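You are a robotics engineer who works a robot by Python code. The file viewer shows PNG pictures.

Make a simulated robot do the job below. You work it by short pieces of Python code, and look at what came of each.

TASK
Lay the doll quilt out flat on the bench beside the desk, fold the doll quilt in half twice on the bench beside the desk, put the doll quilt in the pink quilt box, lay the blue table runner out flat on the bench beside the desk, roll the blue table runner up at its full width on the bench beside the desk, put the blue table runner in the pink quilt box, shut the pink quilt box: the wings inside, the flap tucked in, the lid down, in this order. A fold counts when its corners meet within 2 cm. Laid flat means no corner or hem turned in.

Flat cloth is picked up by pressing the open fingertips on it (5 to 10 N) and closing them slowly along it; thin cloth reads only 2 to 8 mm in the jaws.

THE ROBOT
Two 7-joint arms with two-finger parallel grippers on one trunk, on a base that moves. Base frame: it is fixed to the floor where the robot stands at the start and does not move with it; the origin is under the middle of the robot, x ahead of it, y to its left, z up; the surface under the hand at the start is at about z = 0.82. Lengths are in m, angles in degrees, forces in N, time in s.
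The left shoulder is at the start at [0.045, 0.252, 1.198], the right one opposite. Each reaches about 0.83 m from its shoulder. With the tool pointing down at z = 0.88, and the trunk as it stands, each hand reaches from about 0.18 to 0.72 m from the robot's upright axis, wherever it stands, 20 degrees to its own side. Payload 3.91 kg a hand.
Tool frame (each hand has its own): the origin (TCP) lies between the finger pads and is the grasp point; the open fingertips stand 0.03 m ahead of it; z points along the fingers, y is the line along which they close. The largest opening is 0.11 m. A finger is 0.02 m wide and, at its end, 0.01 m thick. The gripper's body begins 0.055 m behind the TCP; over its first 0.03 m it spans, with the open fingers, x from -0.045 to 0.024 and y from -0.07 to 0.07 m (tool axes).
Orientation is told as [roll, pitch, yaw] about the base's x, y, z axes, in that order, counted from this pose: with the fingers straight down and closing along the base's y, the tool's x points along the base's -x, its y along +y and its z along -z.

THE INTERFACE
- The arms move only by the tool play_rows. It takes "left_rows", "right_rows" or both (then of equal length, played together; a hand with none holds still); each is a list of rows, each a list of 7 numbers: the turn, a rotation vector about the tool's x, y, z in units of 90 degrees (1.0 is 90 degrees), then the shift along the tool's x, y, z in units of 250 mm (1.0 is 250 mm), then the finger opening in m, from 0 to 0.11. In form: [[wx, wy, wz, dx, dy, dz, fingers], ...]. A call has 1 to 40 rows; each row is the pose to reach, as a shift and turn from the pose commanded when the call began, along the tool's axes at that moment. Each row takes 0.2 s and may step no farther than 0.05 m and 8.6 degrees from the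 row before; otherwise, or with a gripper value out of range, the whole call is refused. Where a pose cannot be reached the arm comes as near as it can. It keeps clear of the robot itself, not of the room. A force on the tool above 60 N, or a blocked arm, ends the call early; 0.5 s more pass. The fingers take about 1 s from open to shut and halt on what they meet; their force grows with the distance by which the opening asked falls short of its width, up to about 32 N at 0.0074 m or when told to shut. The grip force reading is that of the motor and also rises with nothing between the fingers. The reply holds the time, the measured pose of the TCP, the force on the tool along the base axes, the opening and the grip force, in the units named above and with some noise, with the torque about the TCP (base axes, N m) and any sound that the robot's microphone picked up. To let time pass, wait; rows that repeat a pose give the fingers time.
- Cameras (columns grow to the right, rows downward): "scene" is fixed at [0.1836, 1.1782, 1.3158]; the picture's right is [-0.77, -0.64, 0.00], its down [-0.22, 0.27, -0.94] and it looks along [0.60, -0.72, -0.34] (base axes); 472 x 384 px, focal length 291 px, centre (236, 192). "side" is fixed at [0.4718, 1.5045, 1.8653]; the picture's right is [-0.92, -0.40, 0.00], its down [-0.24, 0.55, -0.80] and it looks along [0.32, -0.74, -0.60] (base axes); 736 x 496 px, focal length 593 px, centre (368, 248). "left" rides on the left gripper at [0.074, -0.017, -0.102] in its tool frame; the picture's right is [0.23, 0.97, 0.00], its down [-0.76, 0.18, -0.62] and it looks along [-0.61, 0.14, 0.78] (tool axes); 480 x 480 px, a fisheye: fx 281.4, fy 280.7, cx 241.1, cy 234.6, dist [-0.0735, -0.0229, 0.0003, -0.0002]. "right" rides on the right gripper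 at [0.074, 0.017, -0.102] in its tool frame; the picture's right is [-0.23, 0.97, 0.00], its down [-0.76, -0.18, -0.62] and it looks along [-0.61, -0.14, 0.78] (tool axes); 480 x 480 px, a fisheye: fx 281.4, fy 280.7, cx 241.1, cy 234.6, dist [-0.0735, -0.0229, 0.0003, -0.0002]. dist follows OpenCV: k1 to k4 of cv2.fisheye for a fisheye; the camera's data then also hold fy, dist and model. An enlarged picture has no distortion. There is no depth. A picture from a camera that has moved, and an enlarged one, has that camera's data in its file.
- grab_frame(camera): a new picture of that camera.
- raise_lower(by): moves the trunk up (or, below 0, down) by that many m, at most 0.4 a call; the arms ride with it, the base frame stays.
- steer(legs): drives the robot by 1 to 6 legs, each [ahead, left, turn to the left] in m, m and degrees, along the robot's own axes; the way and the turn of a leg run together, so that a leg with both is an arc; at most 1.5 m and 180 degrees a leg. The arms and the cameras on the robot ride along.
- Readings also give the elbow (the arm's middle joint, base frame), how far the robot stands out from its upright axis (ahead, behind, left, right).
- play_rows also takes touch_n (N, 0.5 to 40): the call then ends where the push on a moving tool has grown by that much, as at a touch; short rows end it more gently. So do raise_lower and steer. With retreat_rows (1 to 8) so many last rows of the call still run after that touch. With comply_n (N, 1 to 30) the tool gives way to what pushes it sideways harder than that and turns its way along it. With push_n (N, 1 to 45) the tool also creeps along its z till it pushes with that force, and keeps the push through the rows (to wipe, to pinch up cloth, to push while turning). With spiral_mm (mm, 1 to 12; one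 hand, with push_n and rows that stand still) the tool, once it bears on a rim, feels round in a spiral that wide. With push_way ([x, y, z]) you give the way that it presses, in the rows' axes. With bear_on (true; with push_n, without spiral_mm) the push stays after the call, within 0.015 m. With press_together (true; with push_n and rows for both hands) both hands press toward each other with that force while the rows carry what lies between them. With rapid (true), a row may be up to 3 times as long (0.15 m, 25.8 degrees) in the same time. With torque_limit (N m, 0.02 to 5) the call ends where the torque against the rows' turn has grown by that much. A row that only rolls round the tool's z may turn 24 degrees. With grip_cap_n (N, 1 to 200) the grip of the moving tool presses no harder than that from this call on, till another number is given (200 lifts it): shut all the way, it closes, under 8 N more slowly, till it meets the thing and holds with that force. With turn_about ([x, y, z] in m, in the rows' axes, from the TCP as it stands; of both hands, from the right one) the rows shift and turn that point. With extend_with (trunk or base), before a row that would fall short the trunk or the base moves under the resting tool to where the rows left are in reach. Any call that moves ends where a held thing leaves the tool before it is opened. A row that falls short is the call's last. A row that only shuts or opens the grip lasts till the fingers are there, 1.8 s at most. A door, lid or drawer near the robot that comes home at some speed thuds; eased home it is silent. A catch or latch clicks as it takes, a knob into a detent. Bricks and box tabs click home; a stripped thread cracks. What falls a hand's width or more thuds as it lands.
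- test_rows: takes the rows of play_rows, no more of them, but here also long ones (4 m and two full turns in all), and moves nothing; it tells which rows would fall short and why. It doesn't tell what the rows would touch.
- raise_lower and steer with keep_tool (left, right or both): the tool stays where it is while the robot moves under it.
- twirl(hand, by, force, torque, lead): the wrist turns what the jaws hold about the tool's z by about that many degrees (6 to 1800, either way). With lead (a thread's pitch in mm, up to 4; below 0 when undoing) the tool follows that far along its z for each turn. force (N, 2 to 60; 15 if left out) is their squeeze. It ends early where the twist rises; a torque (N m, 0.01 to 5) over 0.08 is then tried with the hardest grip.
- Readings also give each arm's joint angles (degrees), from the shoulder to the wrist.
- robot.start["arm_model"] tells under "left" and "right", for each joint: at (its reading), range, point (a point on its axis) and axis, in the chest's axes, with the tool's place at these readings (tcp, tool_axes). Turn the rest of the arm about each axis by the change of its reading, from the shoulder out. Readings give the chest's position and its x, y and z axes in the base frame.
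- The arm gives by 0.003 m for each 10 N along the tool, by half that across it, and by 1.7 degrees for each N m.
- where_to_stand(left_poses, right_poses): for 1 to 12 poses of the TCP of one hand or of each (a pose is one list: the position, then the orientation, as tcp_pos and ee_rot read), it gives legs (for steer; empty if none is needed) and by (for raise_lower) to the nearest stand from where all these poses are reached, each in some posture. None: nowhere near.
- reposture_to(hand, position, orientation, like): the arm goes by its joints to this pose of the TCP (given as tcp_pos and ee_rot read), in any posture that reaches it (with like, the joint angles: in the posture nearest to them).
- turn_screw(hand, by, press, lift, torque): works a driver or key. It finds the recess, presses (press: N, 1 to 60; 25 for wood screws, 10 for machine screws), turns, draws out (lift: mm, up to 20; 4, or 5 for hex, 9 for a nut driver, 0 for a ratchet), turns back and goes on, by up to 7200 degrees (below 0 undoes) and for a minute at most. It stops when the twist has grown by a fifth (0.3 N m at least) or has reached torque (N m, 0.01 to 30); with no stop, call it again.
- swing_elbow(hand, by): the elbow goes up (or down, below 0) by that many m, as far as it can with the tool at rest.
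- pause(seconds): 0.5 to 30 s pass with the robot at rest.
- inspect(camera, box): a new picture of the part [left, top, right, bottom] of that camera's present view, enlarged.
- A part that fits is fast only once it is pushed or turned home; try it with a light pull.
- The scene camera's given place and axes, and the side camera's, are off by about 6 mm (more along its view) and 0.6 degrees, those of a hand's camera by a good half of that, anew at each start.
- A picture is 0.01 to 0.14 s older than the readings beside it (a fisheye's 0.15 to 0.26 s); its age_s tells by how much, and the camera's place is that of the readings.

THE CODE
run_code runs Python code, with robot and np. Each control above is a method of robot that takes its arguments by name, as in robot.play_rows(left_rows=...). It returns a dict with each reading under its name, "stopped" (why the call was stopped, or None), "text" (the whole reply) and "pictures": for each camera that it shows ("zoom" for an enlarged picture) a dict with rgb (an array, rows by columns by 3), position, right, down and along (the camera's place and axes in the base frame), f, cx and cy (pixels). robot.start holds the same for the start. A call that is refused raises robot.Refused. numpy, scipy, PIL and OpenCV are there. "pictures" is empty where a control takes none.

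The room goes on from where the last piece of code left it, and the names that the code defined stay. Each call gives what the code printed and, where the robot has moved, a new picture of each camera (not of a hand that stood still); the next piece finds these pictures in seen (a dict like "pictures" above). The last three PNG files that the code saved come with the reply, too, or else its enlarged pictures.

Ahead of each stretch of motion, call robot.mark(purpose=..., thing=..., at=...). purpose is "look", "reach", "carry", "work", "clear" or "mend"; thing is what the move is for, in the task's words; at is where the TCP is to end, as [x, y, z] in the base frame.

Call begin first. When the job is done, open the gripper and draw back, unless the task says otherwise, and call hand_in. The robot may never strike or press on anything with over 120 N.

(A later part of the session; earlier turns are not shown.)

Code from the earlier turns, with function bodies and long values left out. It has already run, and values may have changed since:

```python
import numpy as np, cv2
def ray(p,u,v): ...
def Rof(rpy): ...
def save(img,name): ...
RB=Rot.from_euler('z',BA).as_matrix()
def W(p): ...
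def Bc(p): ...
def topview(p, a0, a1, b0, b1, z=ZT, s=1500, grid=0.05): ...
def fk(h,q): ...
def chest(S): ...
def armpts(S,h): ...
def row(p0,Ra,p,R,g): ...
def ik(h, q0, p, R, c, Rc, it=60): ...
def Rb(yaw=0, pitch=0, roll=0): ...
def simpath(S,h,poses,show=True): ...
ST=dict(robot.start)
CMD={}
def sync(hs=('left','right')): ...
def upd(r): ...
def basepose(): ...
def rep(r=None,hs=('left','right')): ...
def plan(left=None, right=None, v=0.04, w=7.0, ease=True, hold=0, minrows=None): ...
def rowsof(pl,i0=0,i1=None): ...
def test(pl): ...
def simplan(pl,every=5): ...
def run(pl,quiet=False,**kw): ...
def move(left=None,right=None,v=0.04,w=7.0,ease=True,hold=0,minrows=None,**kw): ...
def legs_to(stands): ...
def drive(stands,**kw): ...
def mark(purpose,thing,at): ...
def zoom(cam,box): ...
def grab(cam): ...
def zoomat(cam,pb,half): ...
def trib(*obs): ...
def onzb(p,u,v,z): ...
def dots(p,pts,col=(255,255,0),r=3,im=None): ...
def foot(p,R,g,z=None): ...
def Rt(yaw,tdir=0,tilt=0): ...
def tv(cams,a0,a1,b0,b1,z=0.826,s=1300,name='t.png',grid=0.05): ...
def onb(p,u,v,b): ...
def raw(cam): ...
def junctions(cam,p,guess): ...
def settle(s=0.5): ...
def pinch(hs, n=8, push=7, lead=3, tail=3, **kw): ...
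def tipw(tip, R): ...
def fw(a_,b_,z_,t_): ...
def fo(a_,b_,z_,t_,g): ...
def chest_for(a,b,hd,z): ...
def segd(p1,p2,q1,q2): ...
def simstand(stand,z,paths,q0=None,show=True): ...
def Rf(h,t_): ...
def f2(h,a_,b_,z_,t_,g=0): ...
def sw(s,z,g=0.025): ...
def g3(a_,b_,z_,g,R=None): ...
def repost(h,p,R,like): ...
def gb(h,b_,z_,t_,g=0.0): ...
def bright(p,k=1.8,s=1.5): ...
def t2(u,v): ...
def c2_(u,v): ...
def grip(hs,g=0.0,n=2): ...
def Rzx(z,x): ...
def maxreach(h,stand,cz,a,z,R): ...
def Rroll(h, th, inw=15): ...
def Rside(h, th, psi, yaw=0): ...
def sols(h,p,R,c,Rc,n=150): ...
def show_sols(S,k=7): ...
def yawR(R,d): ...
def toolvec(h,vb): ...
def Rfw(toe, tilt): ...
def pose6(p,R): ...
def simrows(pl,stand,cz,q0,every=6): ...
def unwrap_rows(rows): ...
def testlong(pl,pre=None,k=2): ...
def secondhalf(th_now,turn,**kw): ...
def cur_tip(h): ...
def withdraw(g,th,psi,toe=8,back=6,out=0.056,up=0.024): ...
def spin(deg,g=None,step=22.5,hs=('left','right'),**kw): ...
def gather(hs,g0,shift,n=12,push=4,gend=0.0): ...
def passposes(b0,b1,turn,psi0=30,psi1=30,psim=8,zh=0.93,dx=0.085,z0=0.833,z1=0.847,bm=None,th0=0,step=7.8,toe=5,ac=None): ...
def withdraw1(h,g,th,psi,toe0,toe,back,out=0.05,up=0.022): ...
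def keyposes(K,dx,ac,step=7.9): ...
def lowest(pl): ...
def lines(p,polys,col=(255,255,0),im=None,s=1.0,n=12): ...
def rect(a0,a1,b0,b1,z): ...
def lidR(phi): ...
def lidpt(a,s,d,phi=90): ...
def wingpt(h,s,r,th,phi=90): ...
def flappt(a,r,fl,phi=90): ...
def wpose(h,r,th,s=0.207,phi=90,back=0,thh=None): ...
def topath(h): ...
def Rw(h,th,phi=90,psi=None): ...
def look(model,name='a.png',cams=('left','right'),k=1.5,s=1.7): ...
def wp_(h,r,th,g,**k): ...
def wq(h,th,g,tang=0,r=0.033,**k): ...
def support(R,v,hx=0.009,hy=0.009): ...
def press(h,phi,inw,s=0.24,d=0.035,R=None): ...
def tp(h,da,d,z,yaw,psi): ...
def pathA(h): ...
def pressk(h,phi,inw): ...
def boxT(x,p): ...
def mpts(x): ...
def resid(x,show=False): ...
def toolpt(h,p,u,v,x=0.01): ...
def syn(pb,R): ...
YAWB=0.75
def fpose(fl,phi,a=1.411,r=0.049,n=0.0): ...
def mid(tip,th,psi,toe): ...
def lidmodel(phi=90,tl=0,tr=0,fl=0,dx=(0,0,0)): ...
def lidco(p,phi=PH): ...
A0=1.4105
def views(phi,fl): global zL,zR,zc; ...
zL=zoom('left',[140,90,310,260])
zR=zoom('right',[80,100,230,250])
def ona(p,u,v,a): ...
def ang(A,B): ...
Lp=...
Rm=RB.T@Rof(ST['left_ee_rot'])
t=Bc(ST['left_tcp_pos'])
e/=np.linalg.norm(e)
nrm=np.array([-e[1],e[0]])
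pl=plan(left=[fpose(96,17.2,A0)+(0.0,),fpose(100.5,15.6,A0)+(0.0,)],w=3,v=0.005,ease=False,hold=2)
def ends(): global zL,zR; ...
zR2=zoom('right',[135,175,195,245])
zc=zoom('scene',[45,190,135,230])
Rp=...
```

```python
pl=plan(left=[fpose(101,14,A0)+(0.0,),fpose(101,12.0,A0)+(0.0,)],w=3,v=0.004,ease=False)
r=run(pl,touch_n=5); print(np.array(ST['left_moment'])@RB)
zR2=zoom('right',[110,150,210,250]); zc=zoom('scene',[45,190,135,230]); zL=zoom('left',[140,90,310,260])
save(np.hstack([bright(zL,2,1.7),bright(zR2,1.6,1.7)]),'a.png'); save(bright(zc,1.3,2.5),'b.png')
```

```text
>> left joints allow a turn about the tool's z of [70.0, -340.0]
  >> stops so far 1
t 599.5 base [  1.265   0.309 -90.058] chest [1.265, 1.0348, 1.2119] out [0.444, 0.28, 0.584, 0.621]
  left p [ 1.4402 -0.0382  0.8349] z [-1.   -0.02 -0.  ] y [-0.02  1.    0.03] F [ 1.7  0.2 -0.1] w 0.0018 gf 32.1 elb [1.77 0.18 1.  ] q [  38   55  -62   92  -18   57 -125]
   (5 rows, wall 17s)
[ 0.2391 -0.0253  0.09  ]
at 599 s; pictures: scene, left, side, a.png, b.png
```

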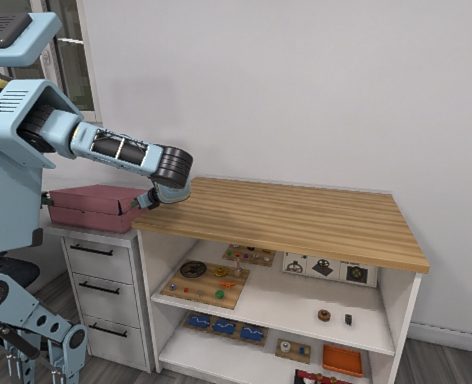

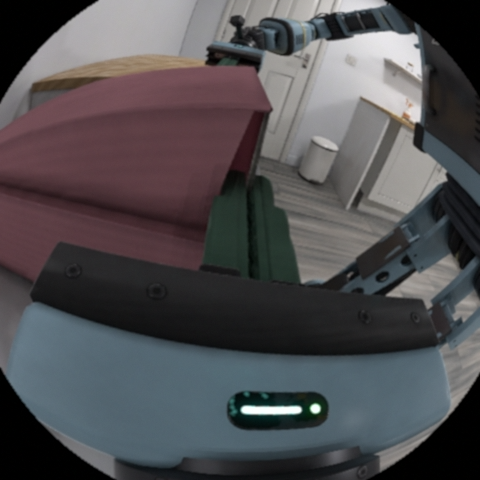

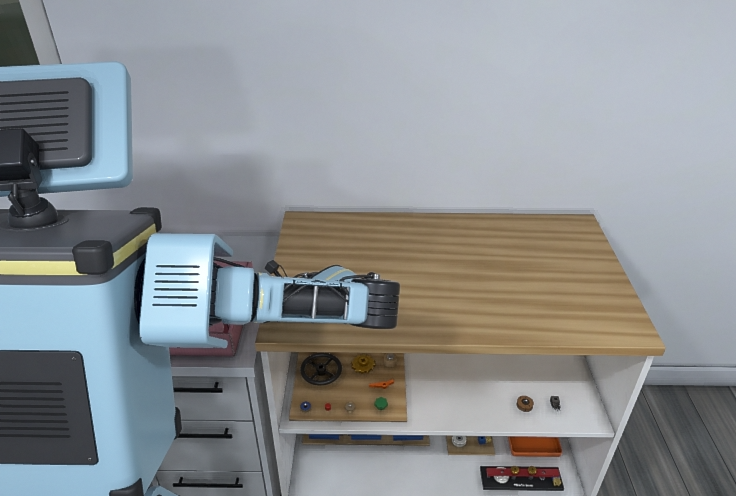

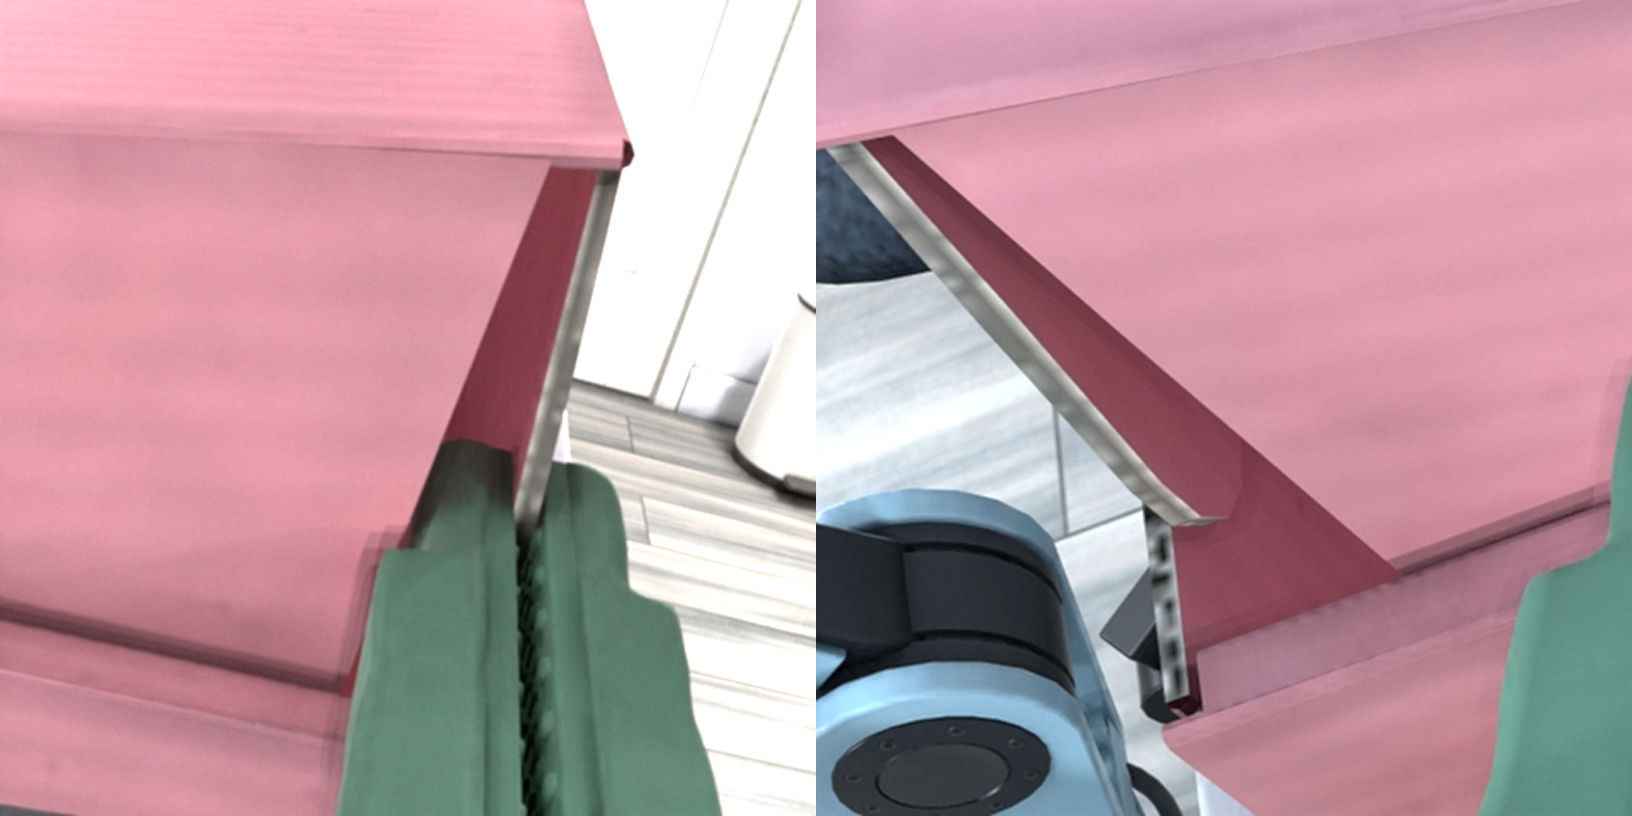

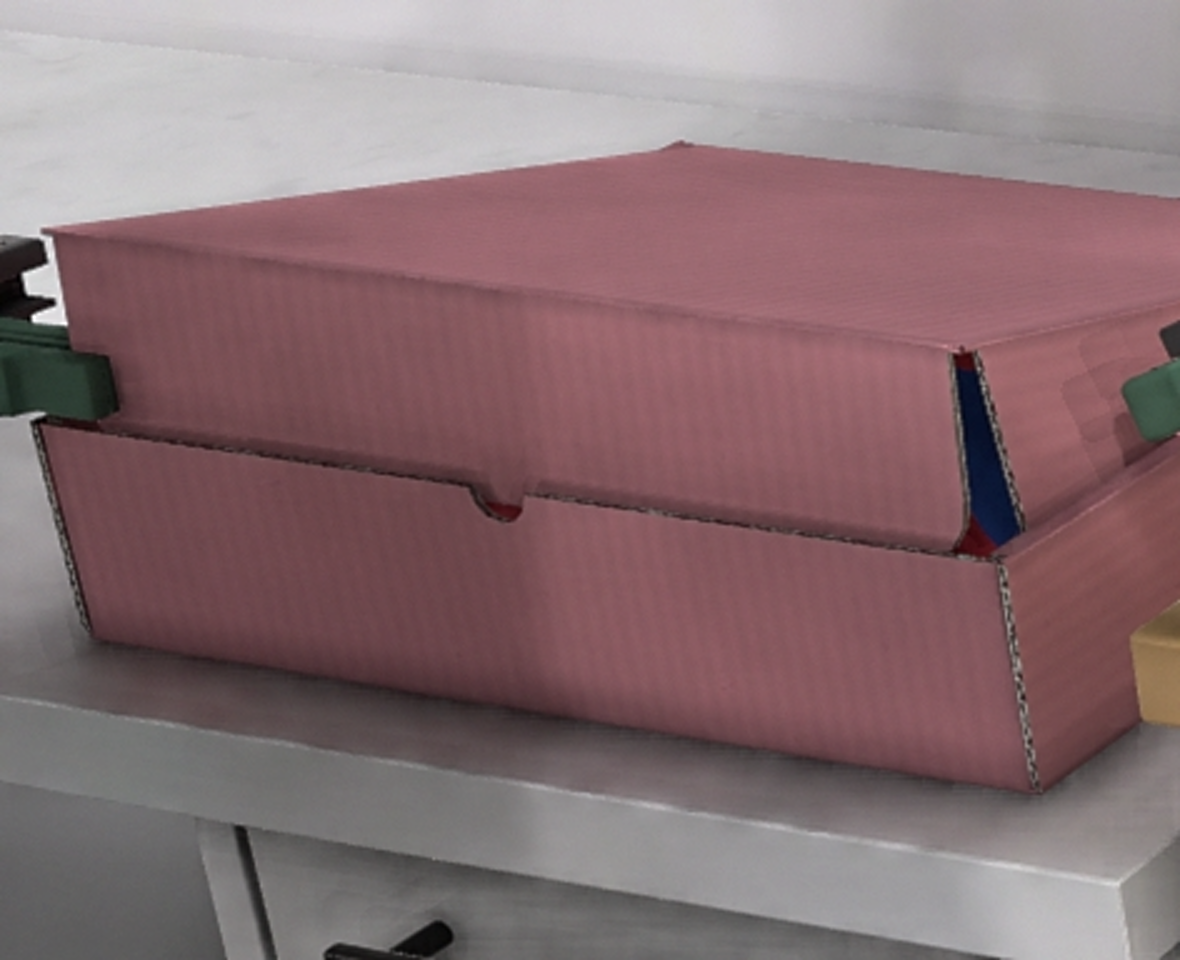

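```python
RD=Rside('right',0,65,10)
def top(phi,gap=0.0,s=0.268,a=1.25):
    c=lidpt(a,s,-0.0025-gap,phi)+[0,0.002,0]
    return tipw(c-support(RD,(0,0,-1)),RD),RD
def rmid(tip,psi):
    R=Rside('right',0,psi,10); return tipw(tip,R),R
rp=[rmid((1.055,-0.085,0.895),35)+(0.002,),rmid((1.11,-0.075,0.928),48)+(0.002,),rmid((1.21,-0.068,0.92),62)+(0.002,),top(12.6,0.003)+(0.002,)]
simstand(basepose(),1.21,{'right':[x[:2] for x in rp]+[top(6),top(-0.7)]})
pl=plan(right=rp,v=[0.03,0.035,0.04,0.02],w=7)
if test(pl):
    mark('reach','lid of the pink quilt box',top(12.6)[0])
    r=run(pl)
    zc=zoom('scene',[45,180,135,230]); save(bright(zc,1.3,2.5),'b.png')
```

```text
right [ 1.031 -0.081  0.912] q [ 76  75 -86 115 -52  34 -76] err 0.000 0.0 elb [0.7  0.17 1.14] wr [ 0.88 -0.05  1.02]
  right [ 1.09  -0.072  0.95 ] q [ 92  68 -93 127 -87  41 -30] err 0.000 0.0 elb [0.72 0.12 1.16] wr [ 0.97 -0.05  1.09]
  right [ 1.196 -0.066  0.946] q [  97   43  -95  126 -106   57    5] err 0.000 0.0 elb [0.81 0.01 1.15] wr [ 1.11 -0.05  1.11]
  right [ 1.246 -0.064  0.917] q [  95   32  -97  120 -112   59   11] err 0.000 0.0 elb [ 0.86 -0.02  1.13] wr [ 1.17 -0.05  1.09]
  right [ 1.246 -0.058  0.884] q [  92   32  -99  119 -117   57   12] err 0.000 0.0 elb [ 0.86 -0.02  1.11] wr [ 1.17 -0.04  1.06]
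  right [ 1.246 -0.057  0.853] q [  88   31 -101  116 -120   55   11] err 0.000 0.0 elb [ 0.87 -0.01  1.09] wr [ 1.17 -0.04  1.02]
12 rows: every row is in reach
  >> right joints allow a turn about the tool's z of [200.0, -230.0]
  >> stops so far 1
t 602.4 base [  1.265   0.309 -90.058] chest [1.2647, 1.033, 1.2108] out [0.426, 0.28, 0.585, 0.464]
  right p [ 1.2461 -0.065   0.9151] z [ 0.42 -0.07 -0.91] y [-0.17 -0.98 -0.  ] F [ 0.1 -0.3  0.4] w 0.0 gf 23.0 elb [ 0.86 -0.02  1.13] q [  95   32  -97  121 -113   60   12]
   (12 rows, wall 26s)
at 602 s; pictures: scene, right, side, b.png
```

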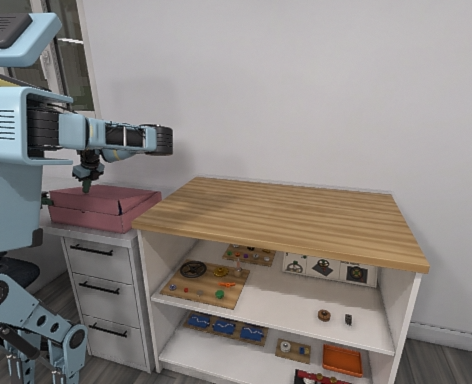

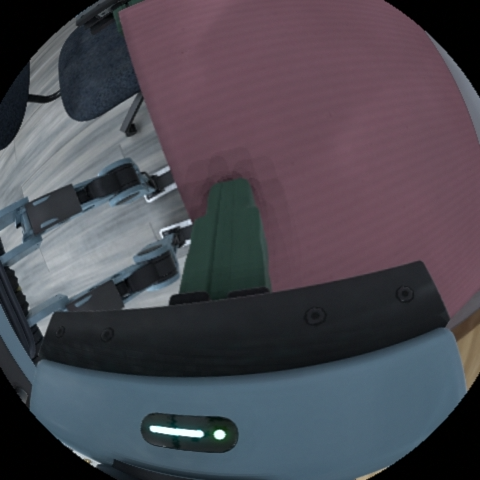

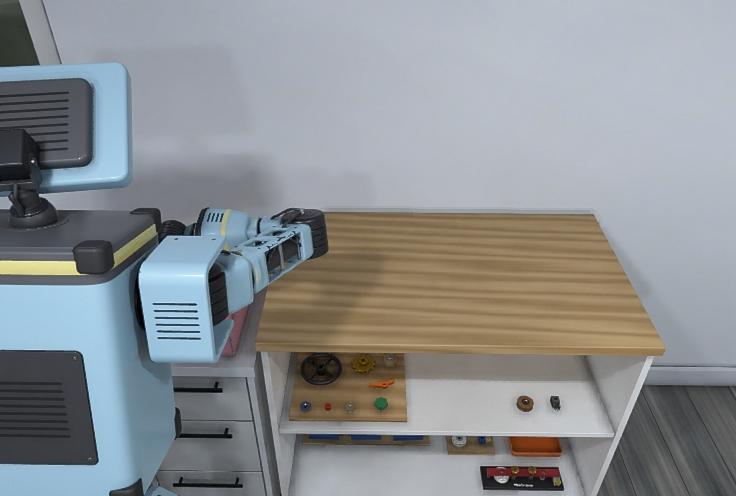

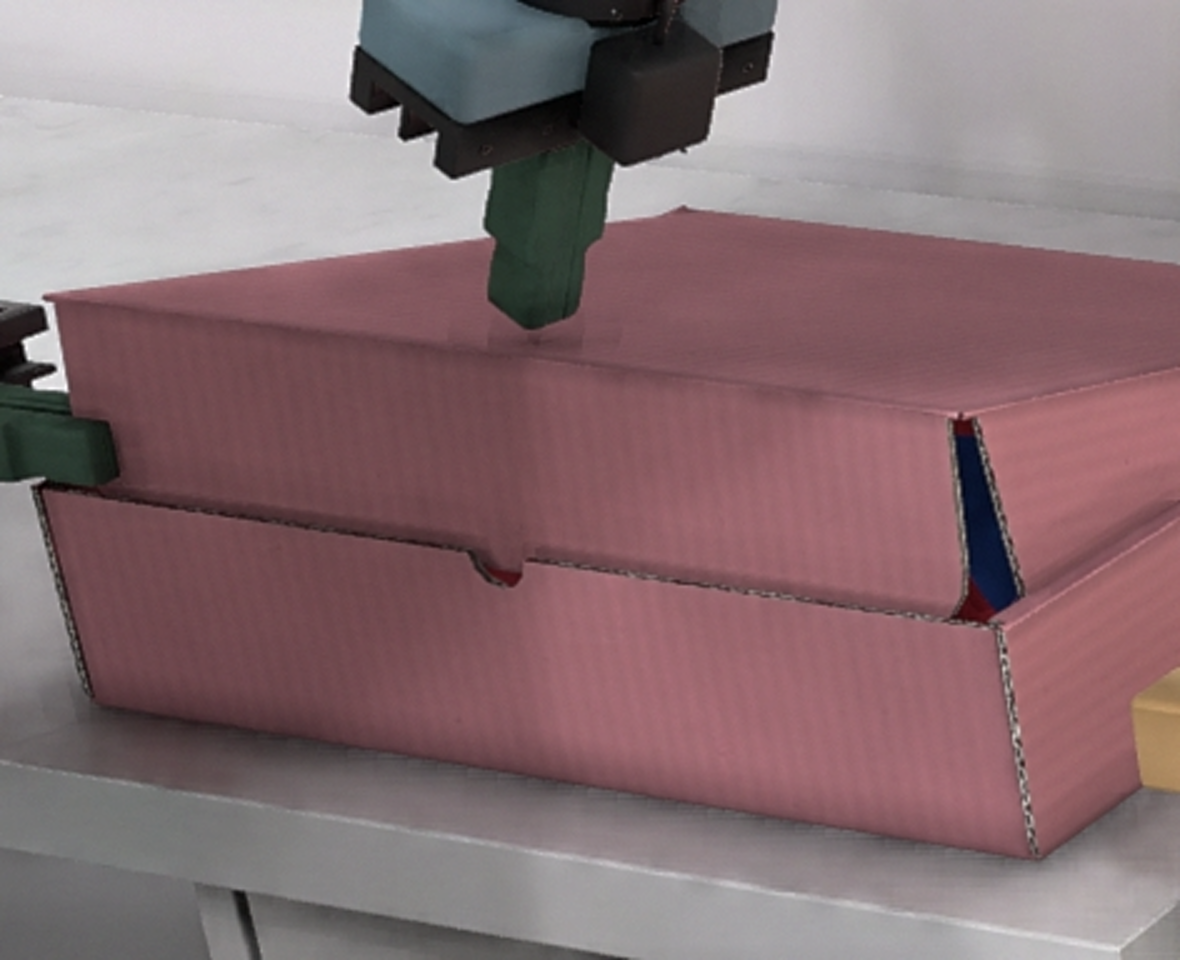

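```python
def frel(a):
    R=fpose(95.5,12.0,a)[1]; p,Rq=fpose(97.6,12.0,a); tip=p+0.03*(RB.T@Rq)[:,2]
    tip[1]+=(a-A0)*np.sin(np.radians(YAWB)); tip[2]=0.8348
    return tipw(tip,R),R
print(cur_tip('left'),frel(A0)[0],Bc(CMD['left'][0]))
mark('clear','flap of the pink quilt box',frel(1.47)[0])
pl=plan(left=[frel(A0)+(0.0,)],minrows=2,ease=False)
pl['left']+=[(W(frel(A0+0.0004*k)[0]),frel(A0)[1],0.0065) for k in (1,2,3)]
r=run(pl); print(np.array(ST['left_moment'])@RB)
if not r['stopped'] and ST['left_finger_force']<8:
    pl=plan(left=[frel(1.432)+(0.0065,),frel(1.47)+(0.0065,)],v=[0.01,0.02],ease=False)
    r=run(pl)
zc=zoom('scene',[40,180,135,230]); save(bright(zc,1.3,2.5),'b.png')
```

```text
[ 1.4102 -0.0387  0.8348] [ 1.4405 -0.0361  0.8348] [ 1.4402 -0.0382  0.8349]
  >> left joints allow a turn about the tool's z of [80.0, -330.0]
  >> stops so far 1
t 603.8 base [  1.265   0.309 -90.058] chest [1.2646, 1.0332, 1.2109] out [0.426, 0.28, 0.586, 0.465]
  left p [ 1.4413 -0.0358  0.8352] z [-1.   -0.01 -0.  ] y [-0.01  0.99  0.1 ] F [-1.1  0.9  1.2] w 0.0058 gf 0.4 elb [1.78 0.17 1.01] q [  39   55  -63   92  -18   57 -122]
   (5 rows, wall 14s)
[ 0.0407 -0.0064 -0.03  ]
  >> left joints allow a turn about the tool's z of [80.0, -330.0]
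  >> stops so far 1
t 605.1 base [  1.265   0.309 -90.058] chest [1.2632, 1.0339, 1.2108] out [0.426, 0.28, 0.598, 0.465]
  left p [ 1.5015 -0.0355  0.835 ] z [-1.   -0.01 -0.  ] y [-0.01  0.99  0.1 ] F [0.  0.5 0. ] w 0.0056 gf 0.2 elb [1.79 0.19 1.03] q [  38   60  -62   87  -15   65 -124]
   (4 rows, wall 7s)
at 605 s; pictures: scene, left, side, b.png
```

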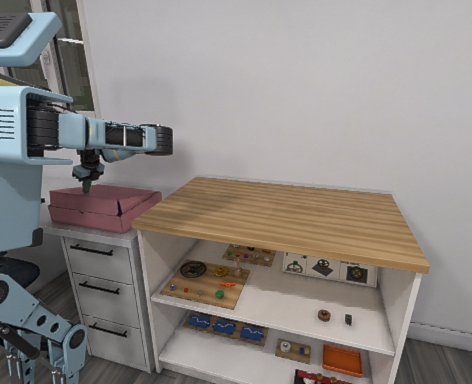

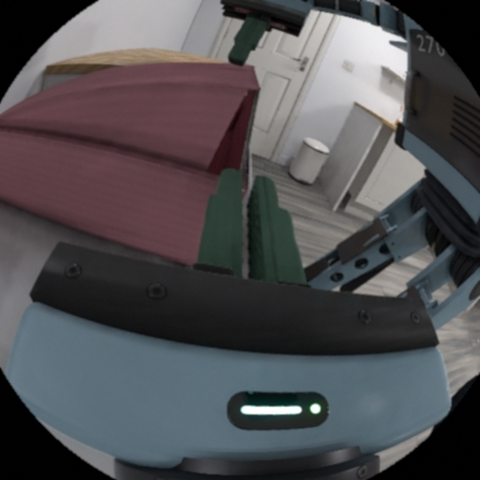

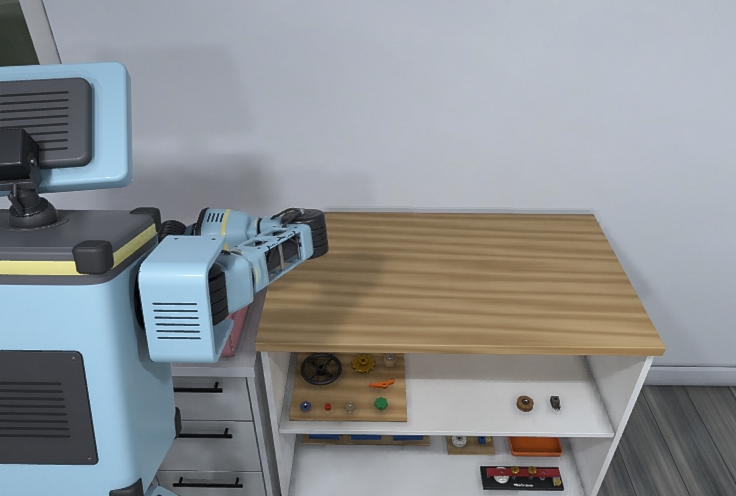

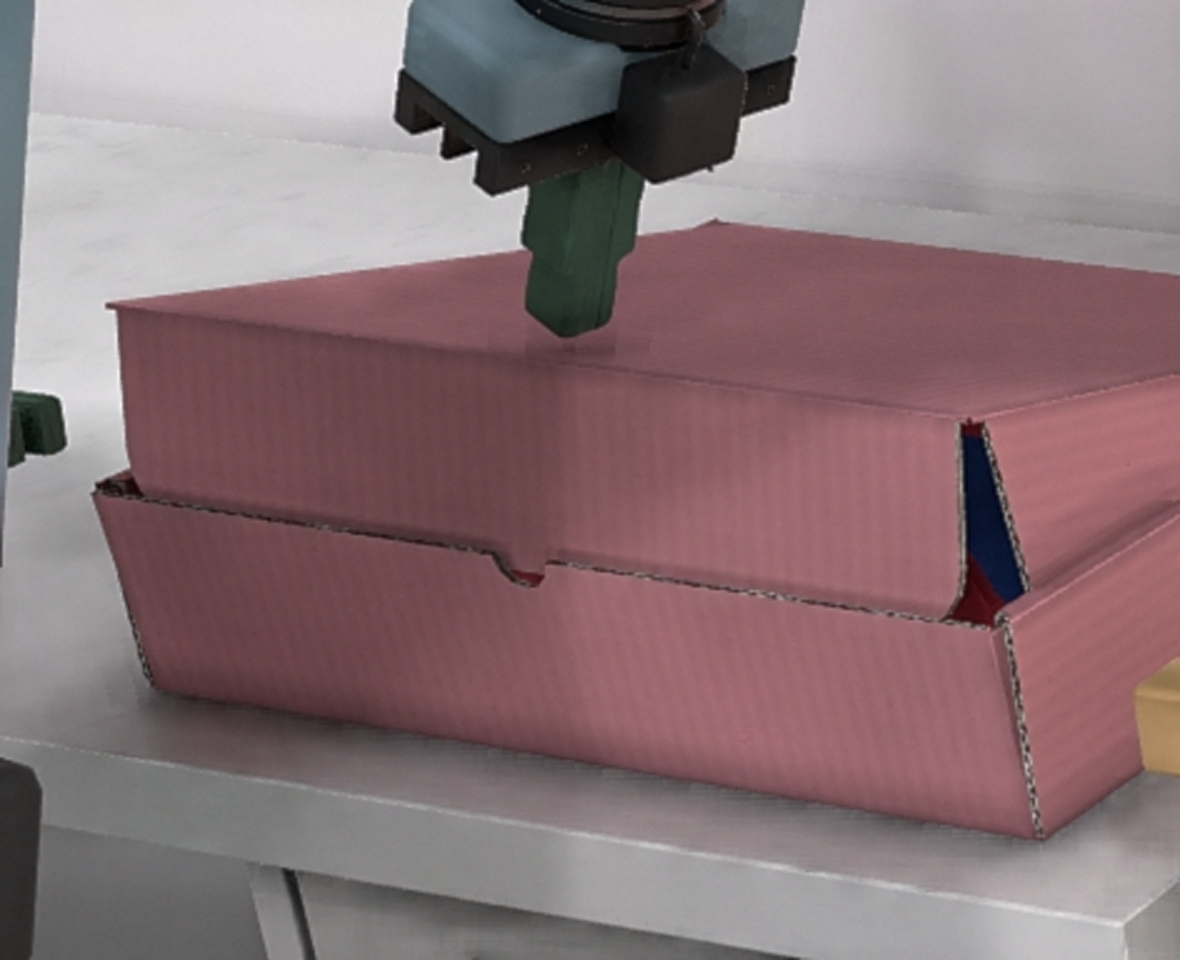

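```python
mark('work','lid of the pink quilt box',top(0)[0])
pl=plan(right=[top(f)+(0.002,) for f in (9,6,3,0.3)],v=0.006,ease=False)
r=run(pl,touch_n=12)
print('tip',cur_tip('right').round(4))
zc=zoom('scene',[40,180,165,235]); save(bright(zc,1.3,2.8),'b.png')
zL=zoom('left',[120,70,320,270]); save(bright(zL,2,2),'a.png')
```

```text
>> right joints allow a turn about the tool's z of [220.0, -240.0]
  >> stops so far 1
t 607.9 base [  1.265   0.309 -90.058] chest [1.264, 1.0343, 1.2102] out [0.418, 0.28, 0.599, 0.462]
  right p [ 1.2466 -0.0568  0.8558] z [ 0.42 -0.07 -0.9 ] y [-0.17 -0.98  0.  ] F [0.4 1.  1.7] w 0.0 gf 22.2 elb [ 0.87 -0.02  1.1 ] q [  89   31 -101  117 -121   55   12]
   (11 rows, wall 12s)
tip [ 1.2592 -0.059   0.8287]
at 608 s; pictures: scene, right, side, b.png, a.png
```

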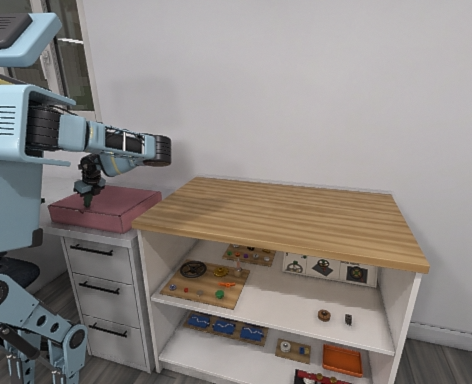

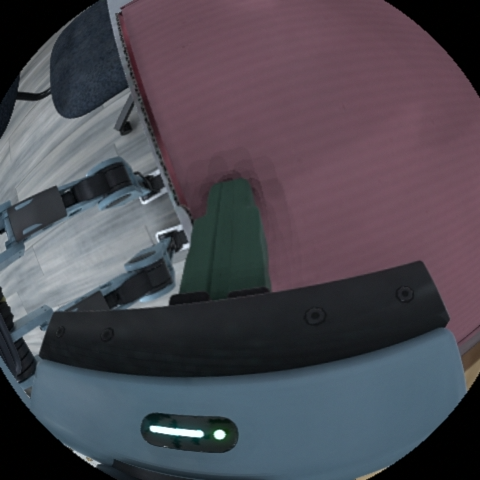

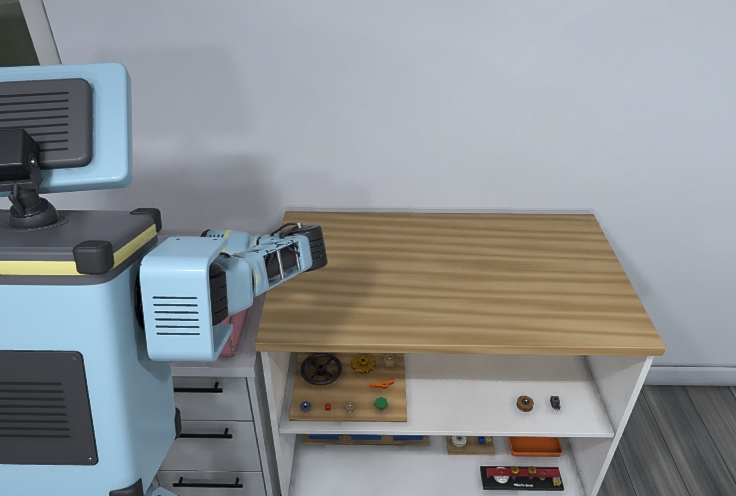

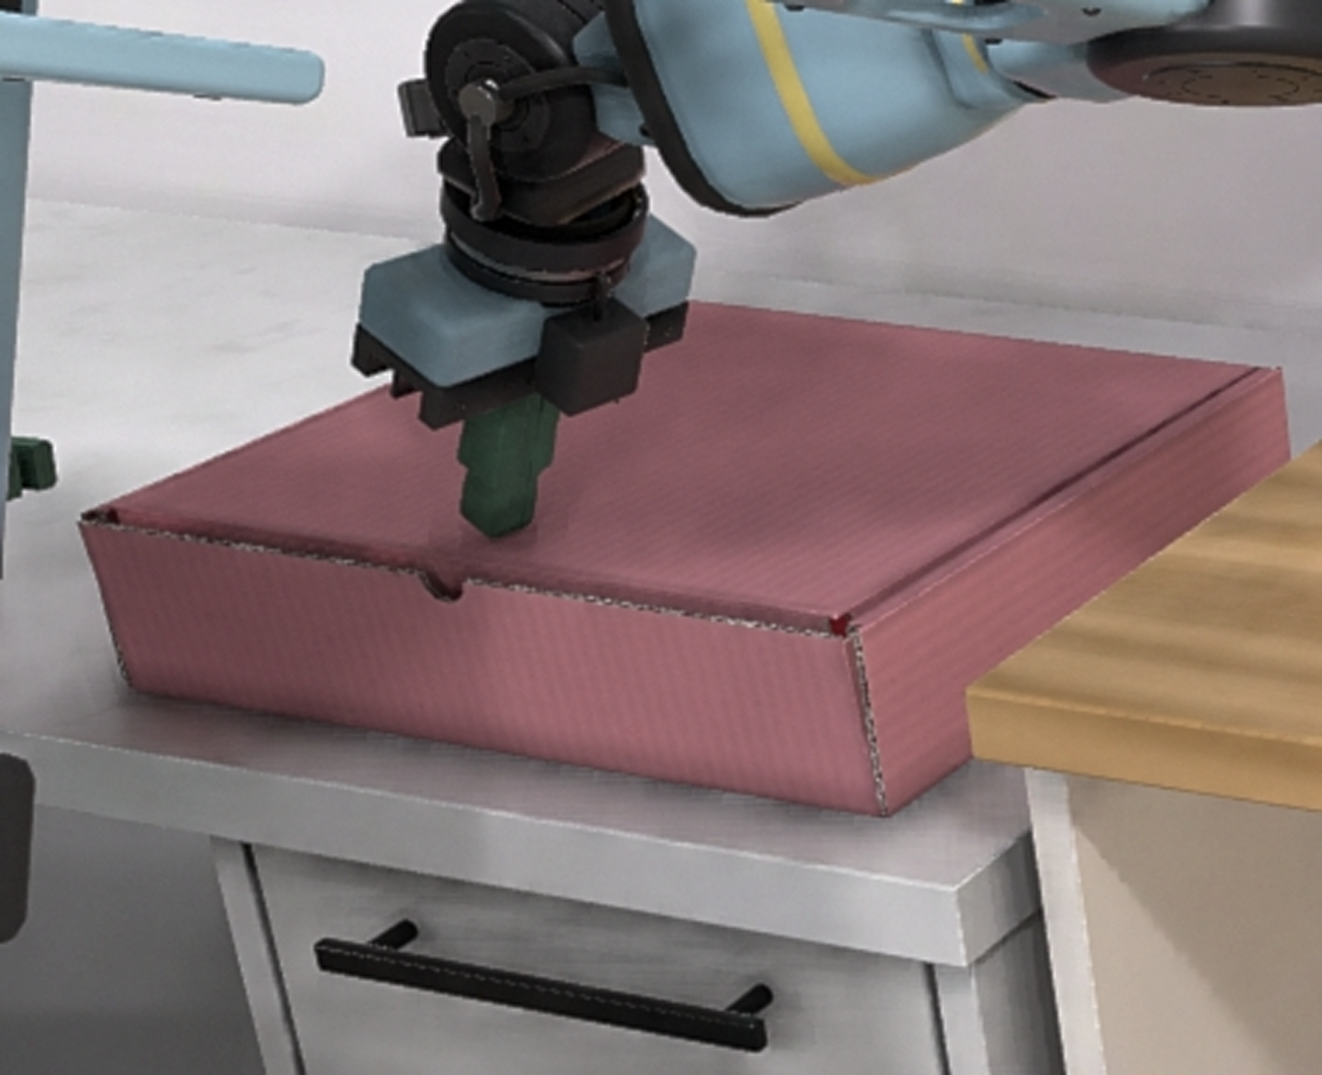

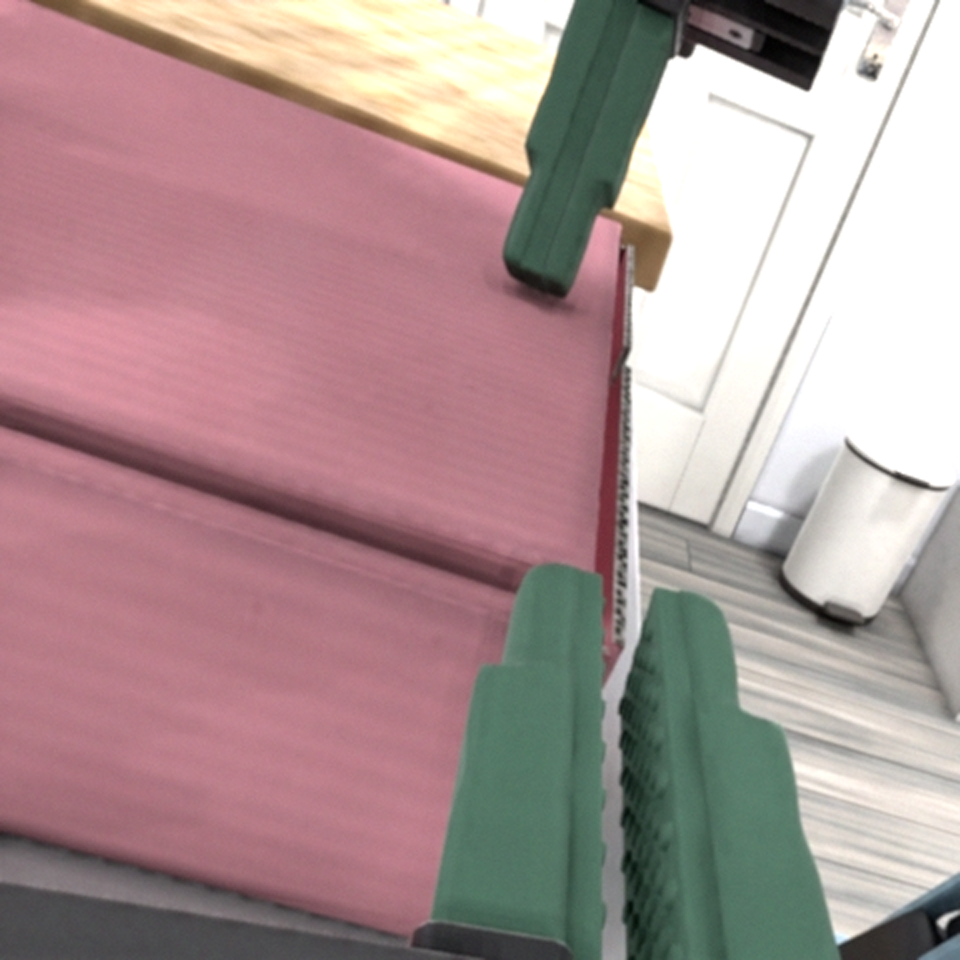

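```python
pq={'right':[(CMD['right'][0],CMD['right'][1],0.002)]*6}
r=run(pq,push_n=8,push_way=toolvec('right',(0,0,-1)))
print('tip',cur_tip('right').round(4), [ (k_,v) for k_,v in r.items() if 'mean' in k_])
zc=zoom('scene',[40,180,165,235]); save(bright(zc,1.3,2.8),'b.png')
zL=zoom('left',[120,70,320,270]); save(bright(zL,2,2),'a.png')
```

```text
>> right joints allow a turn about the tool's z of [220.0, -240.0]
  >> stops so far 1
t 609.4 base [  1.265   0.309 -90.058] chest [1.264, 1.0342, 1.2102] out [0.418, 0.28, 0.599, 0.461]
  right p [ 1.2467 -0.0566  0.848 ] z [ 0.42 -0.07 -0.9 ] y [-0.17 -0.98  0.  ] F [-0.1 -0.1  2.2] w 0.0 gf 22.3 elb [ 0.87 -0.02  1.09] q [  88   30 -101  116 -121   54   12]
   (6 rows, wall 9s)
tip [ 1.2593 -0.0588  0.8209] [('left_mean force', [0.23, 0.12, 0.02]), ('right_mean force', [-0.08, 0.48, 2.7])]
at 609 s; pictures: scene, right, side, b.png, a.png
```

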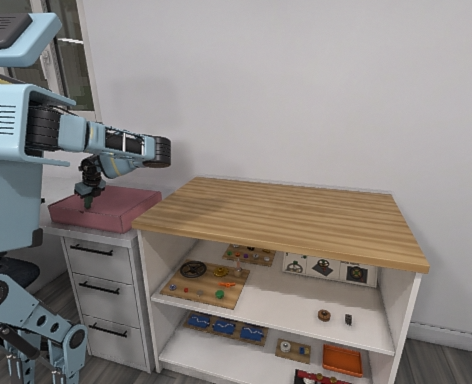

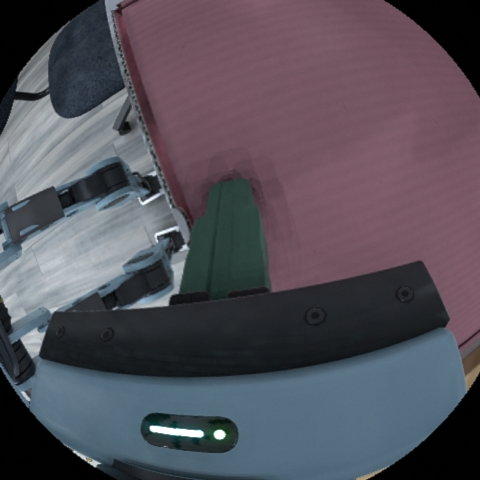

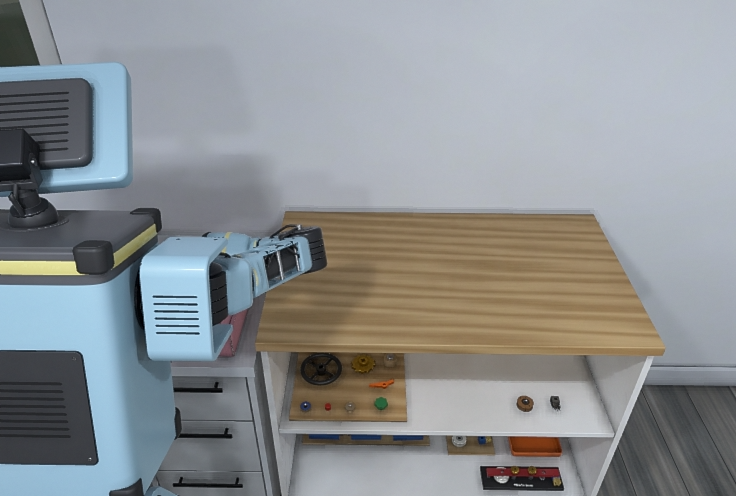

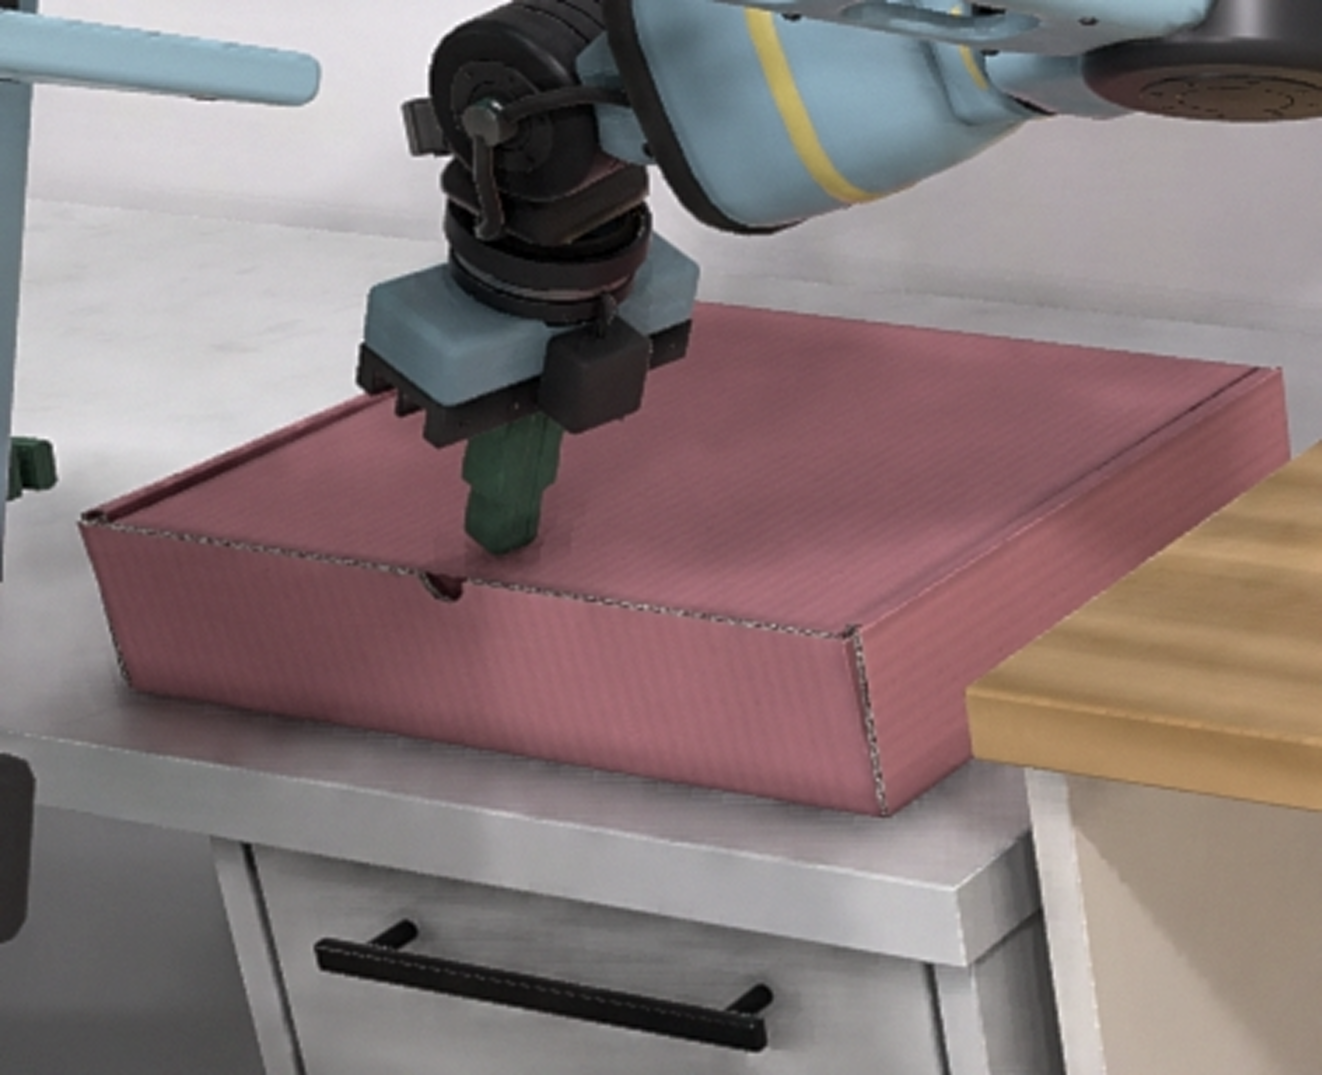

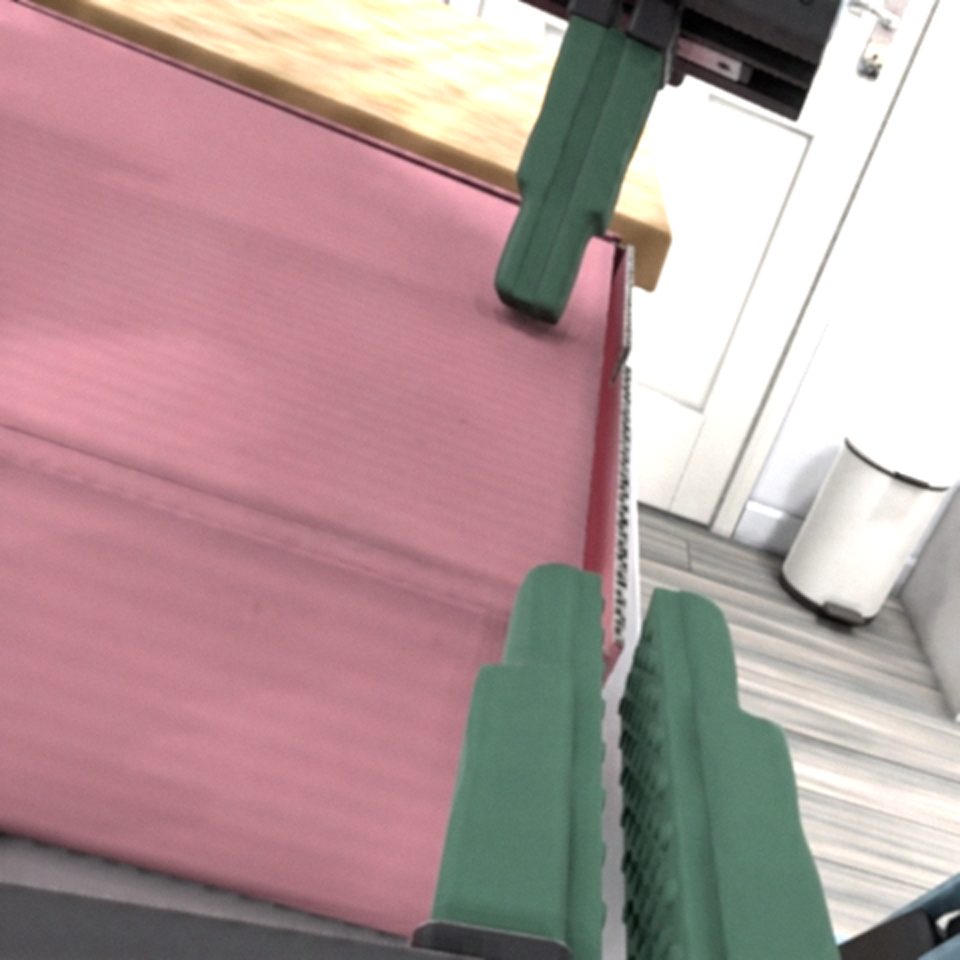

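```python
zR=zoom('right',[90,0,230,140]); zR3=zoom('right',[130,110,250,230]); zc2=zoom('scene',[105,205,135,235]); zc3=zoom('scene',[42,198,72,228])
save(np.hstack([bright(zR,1.8,1.8),bright(zR3,1.8,1.8)]),'a.png'); save(np.hstack([bright(zc3,1.4,1.8),bright(zc2,1.4,1.8)]),'b.png')
```

```text
at 609 s; pictures: a.png, b.png
```

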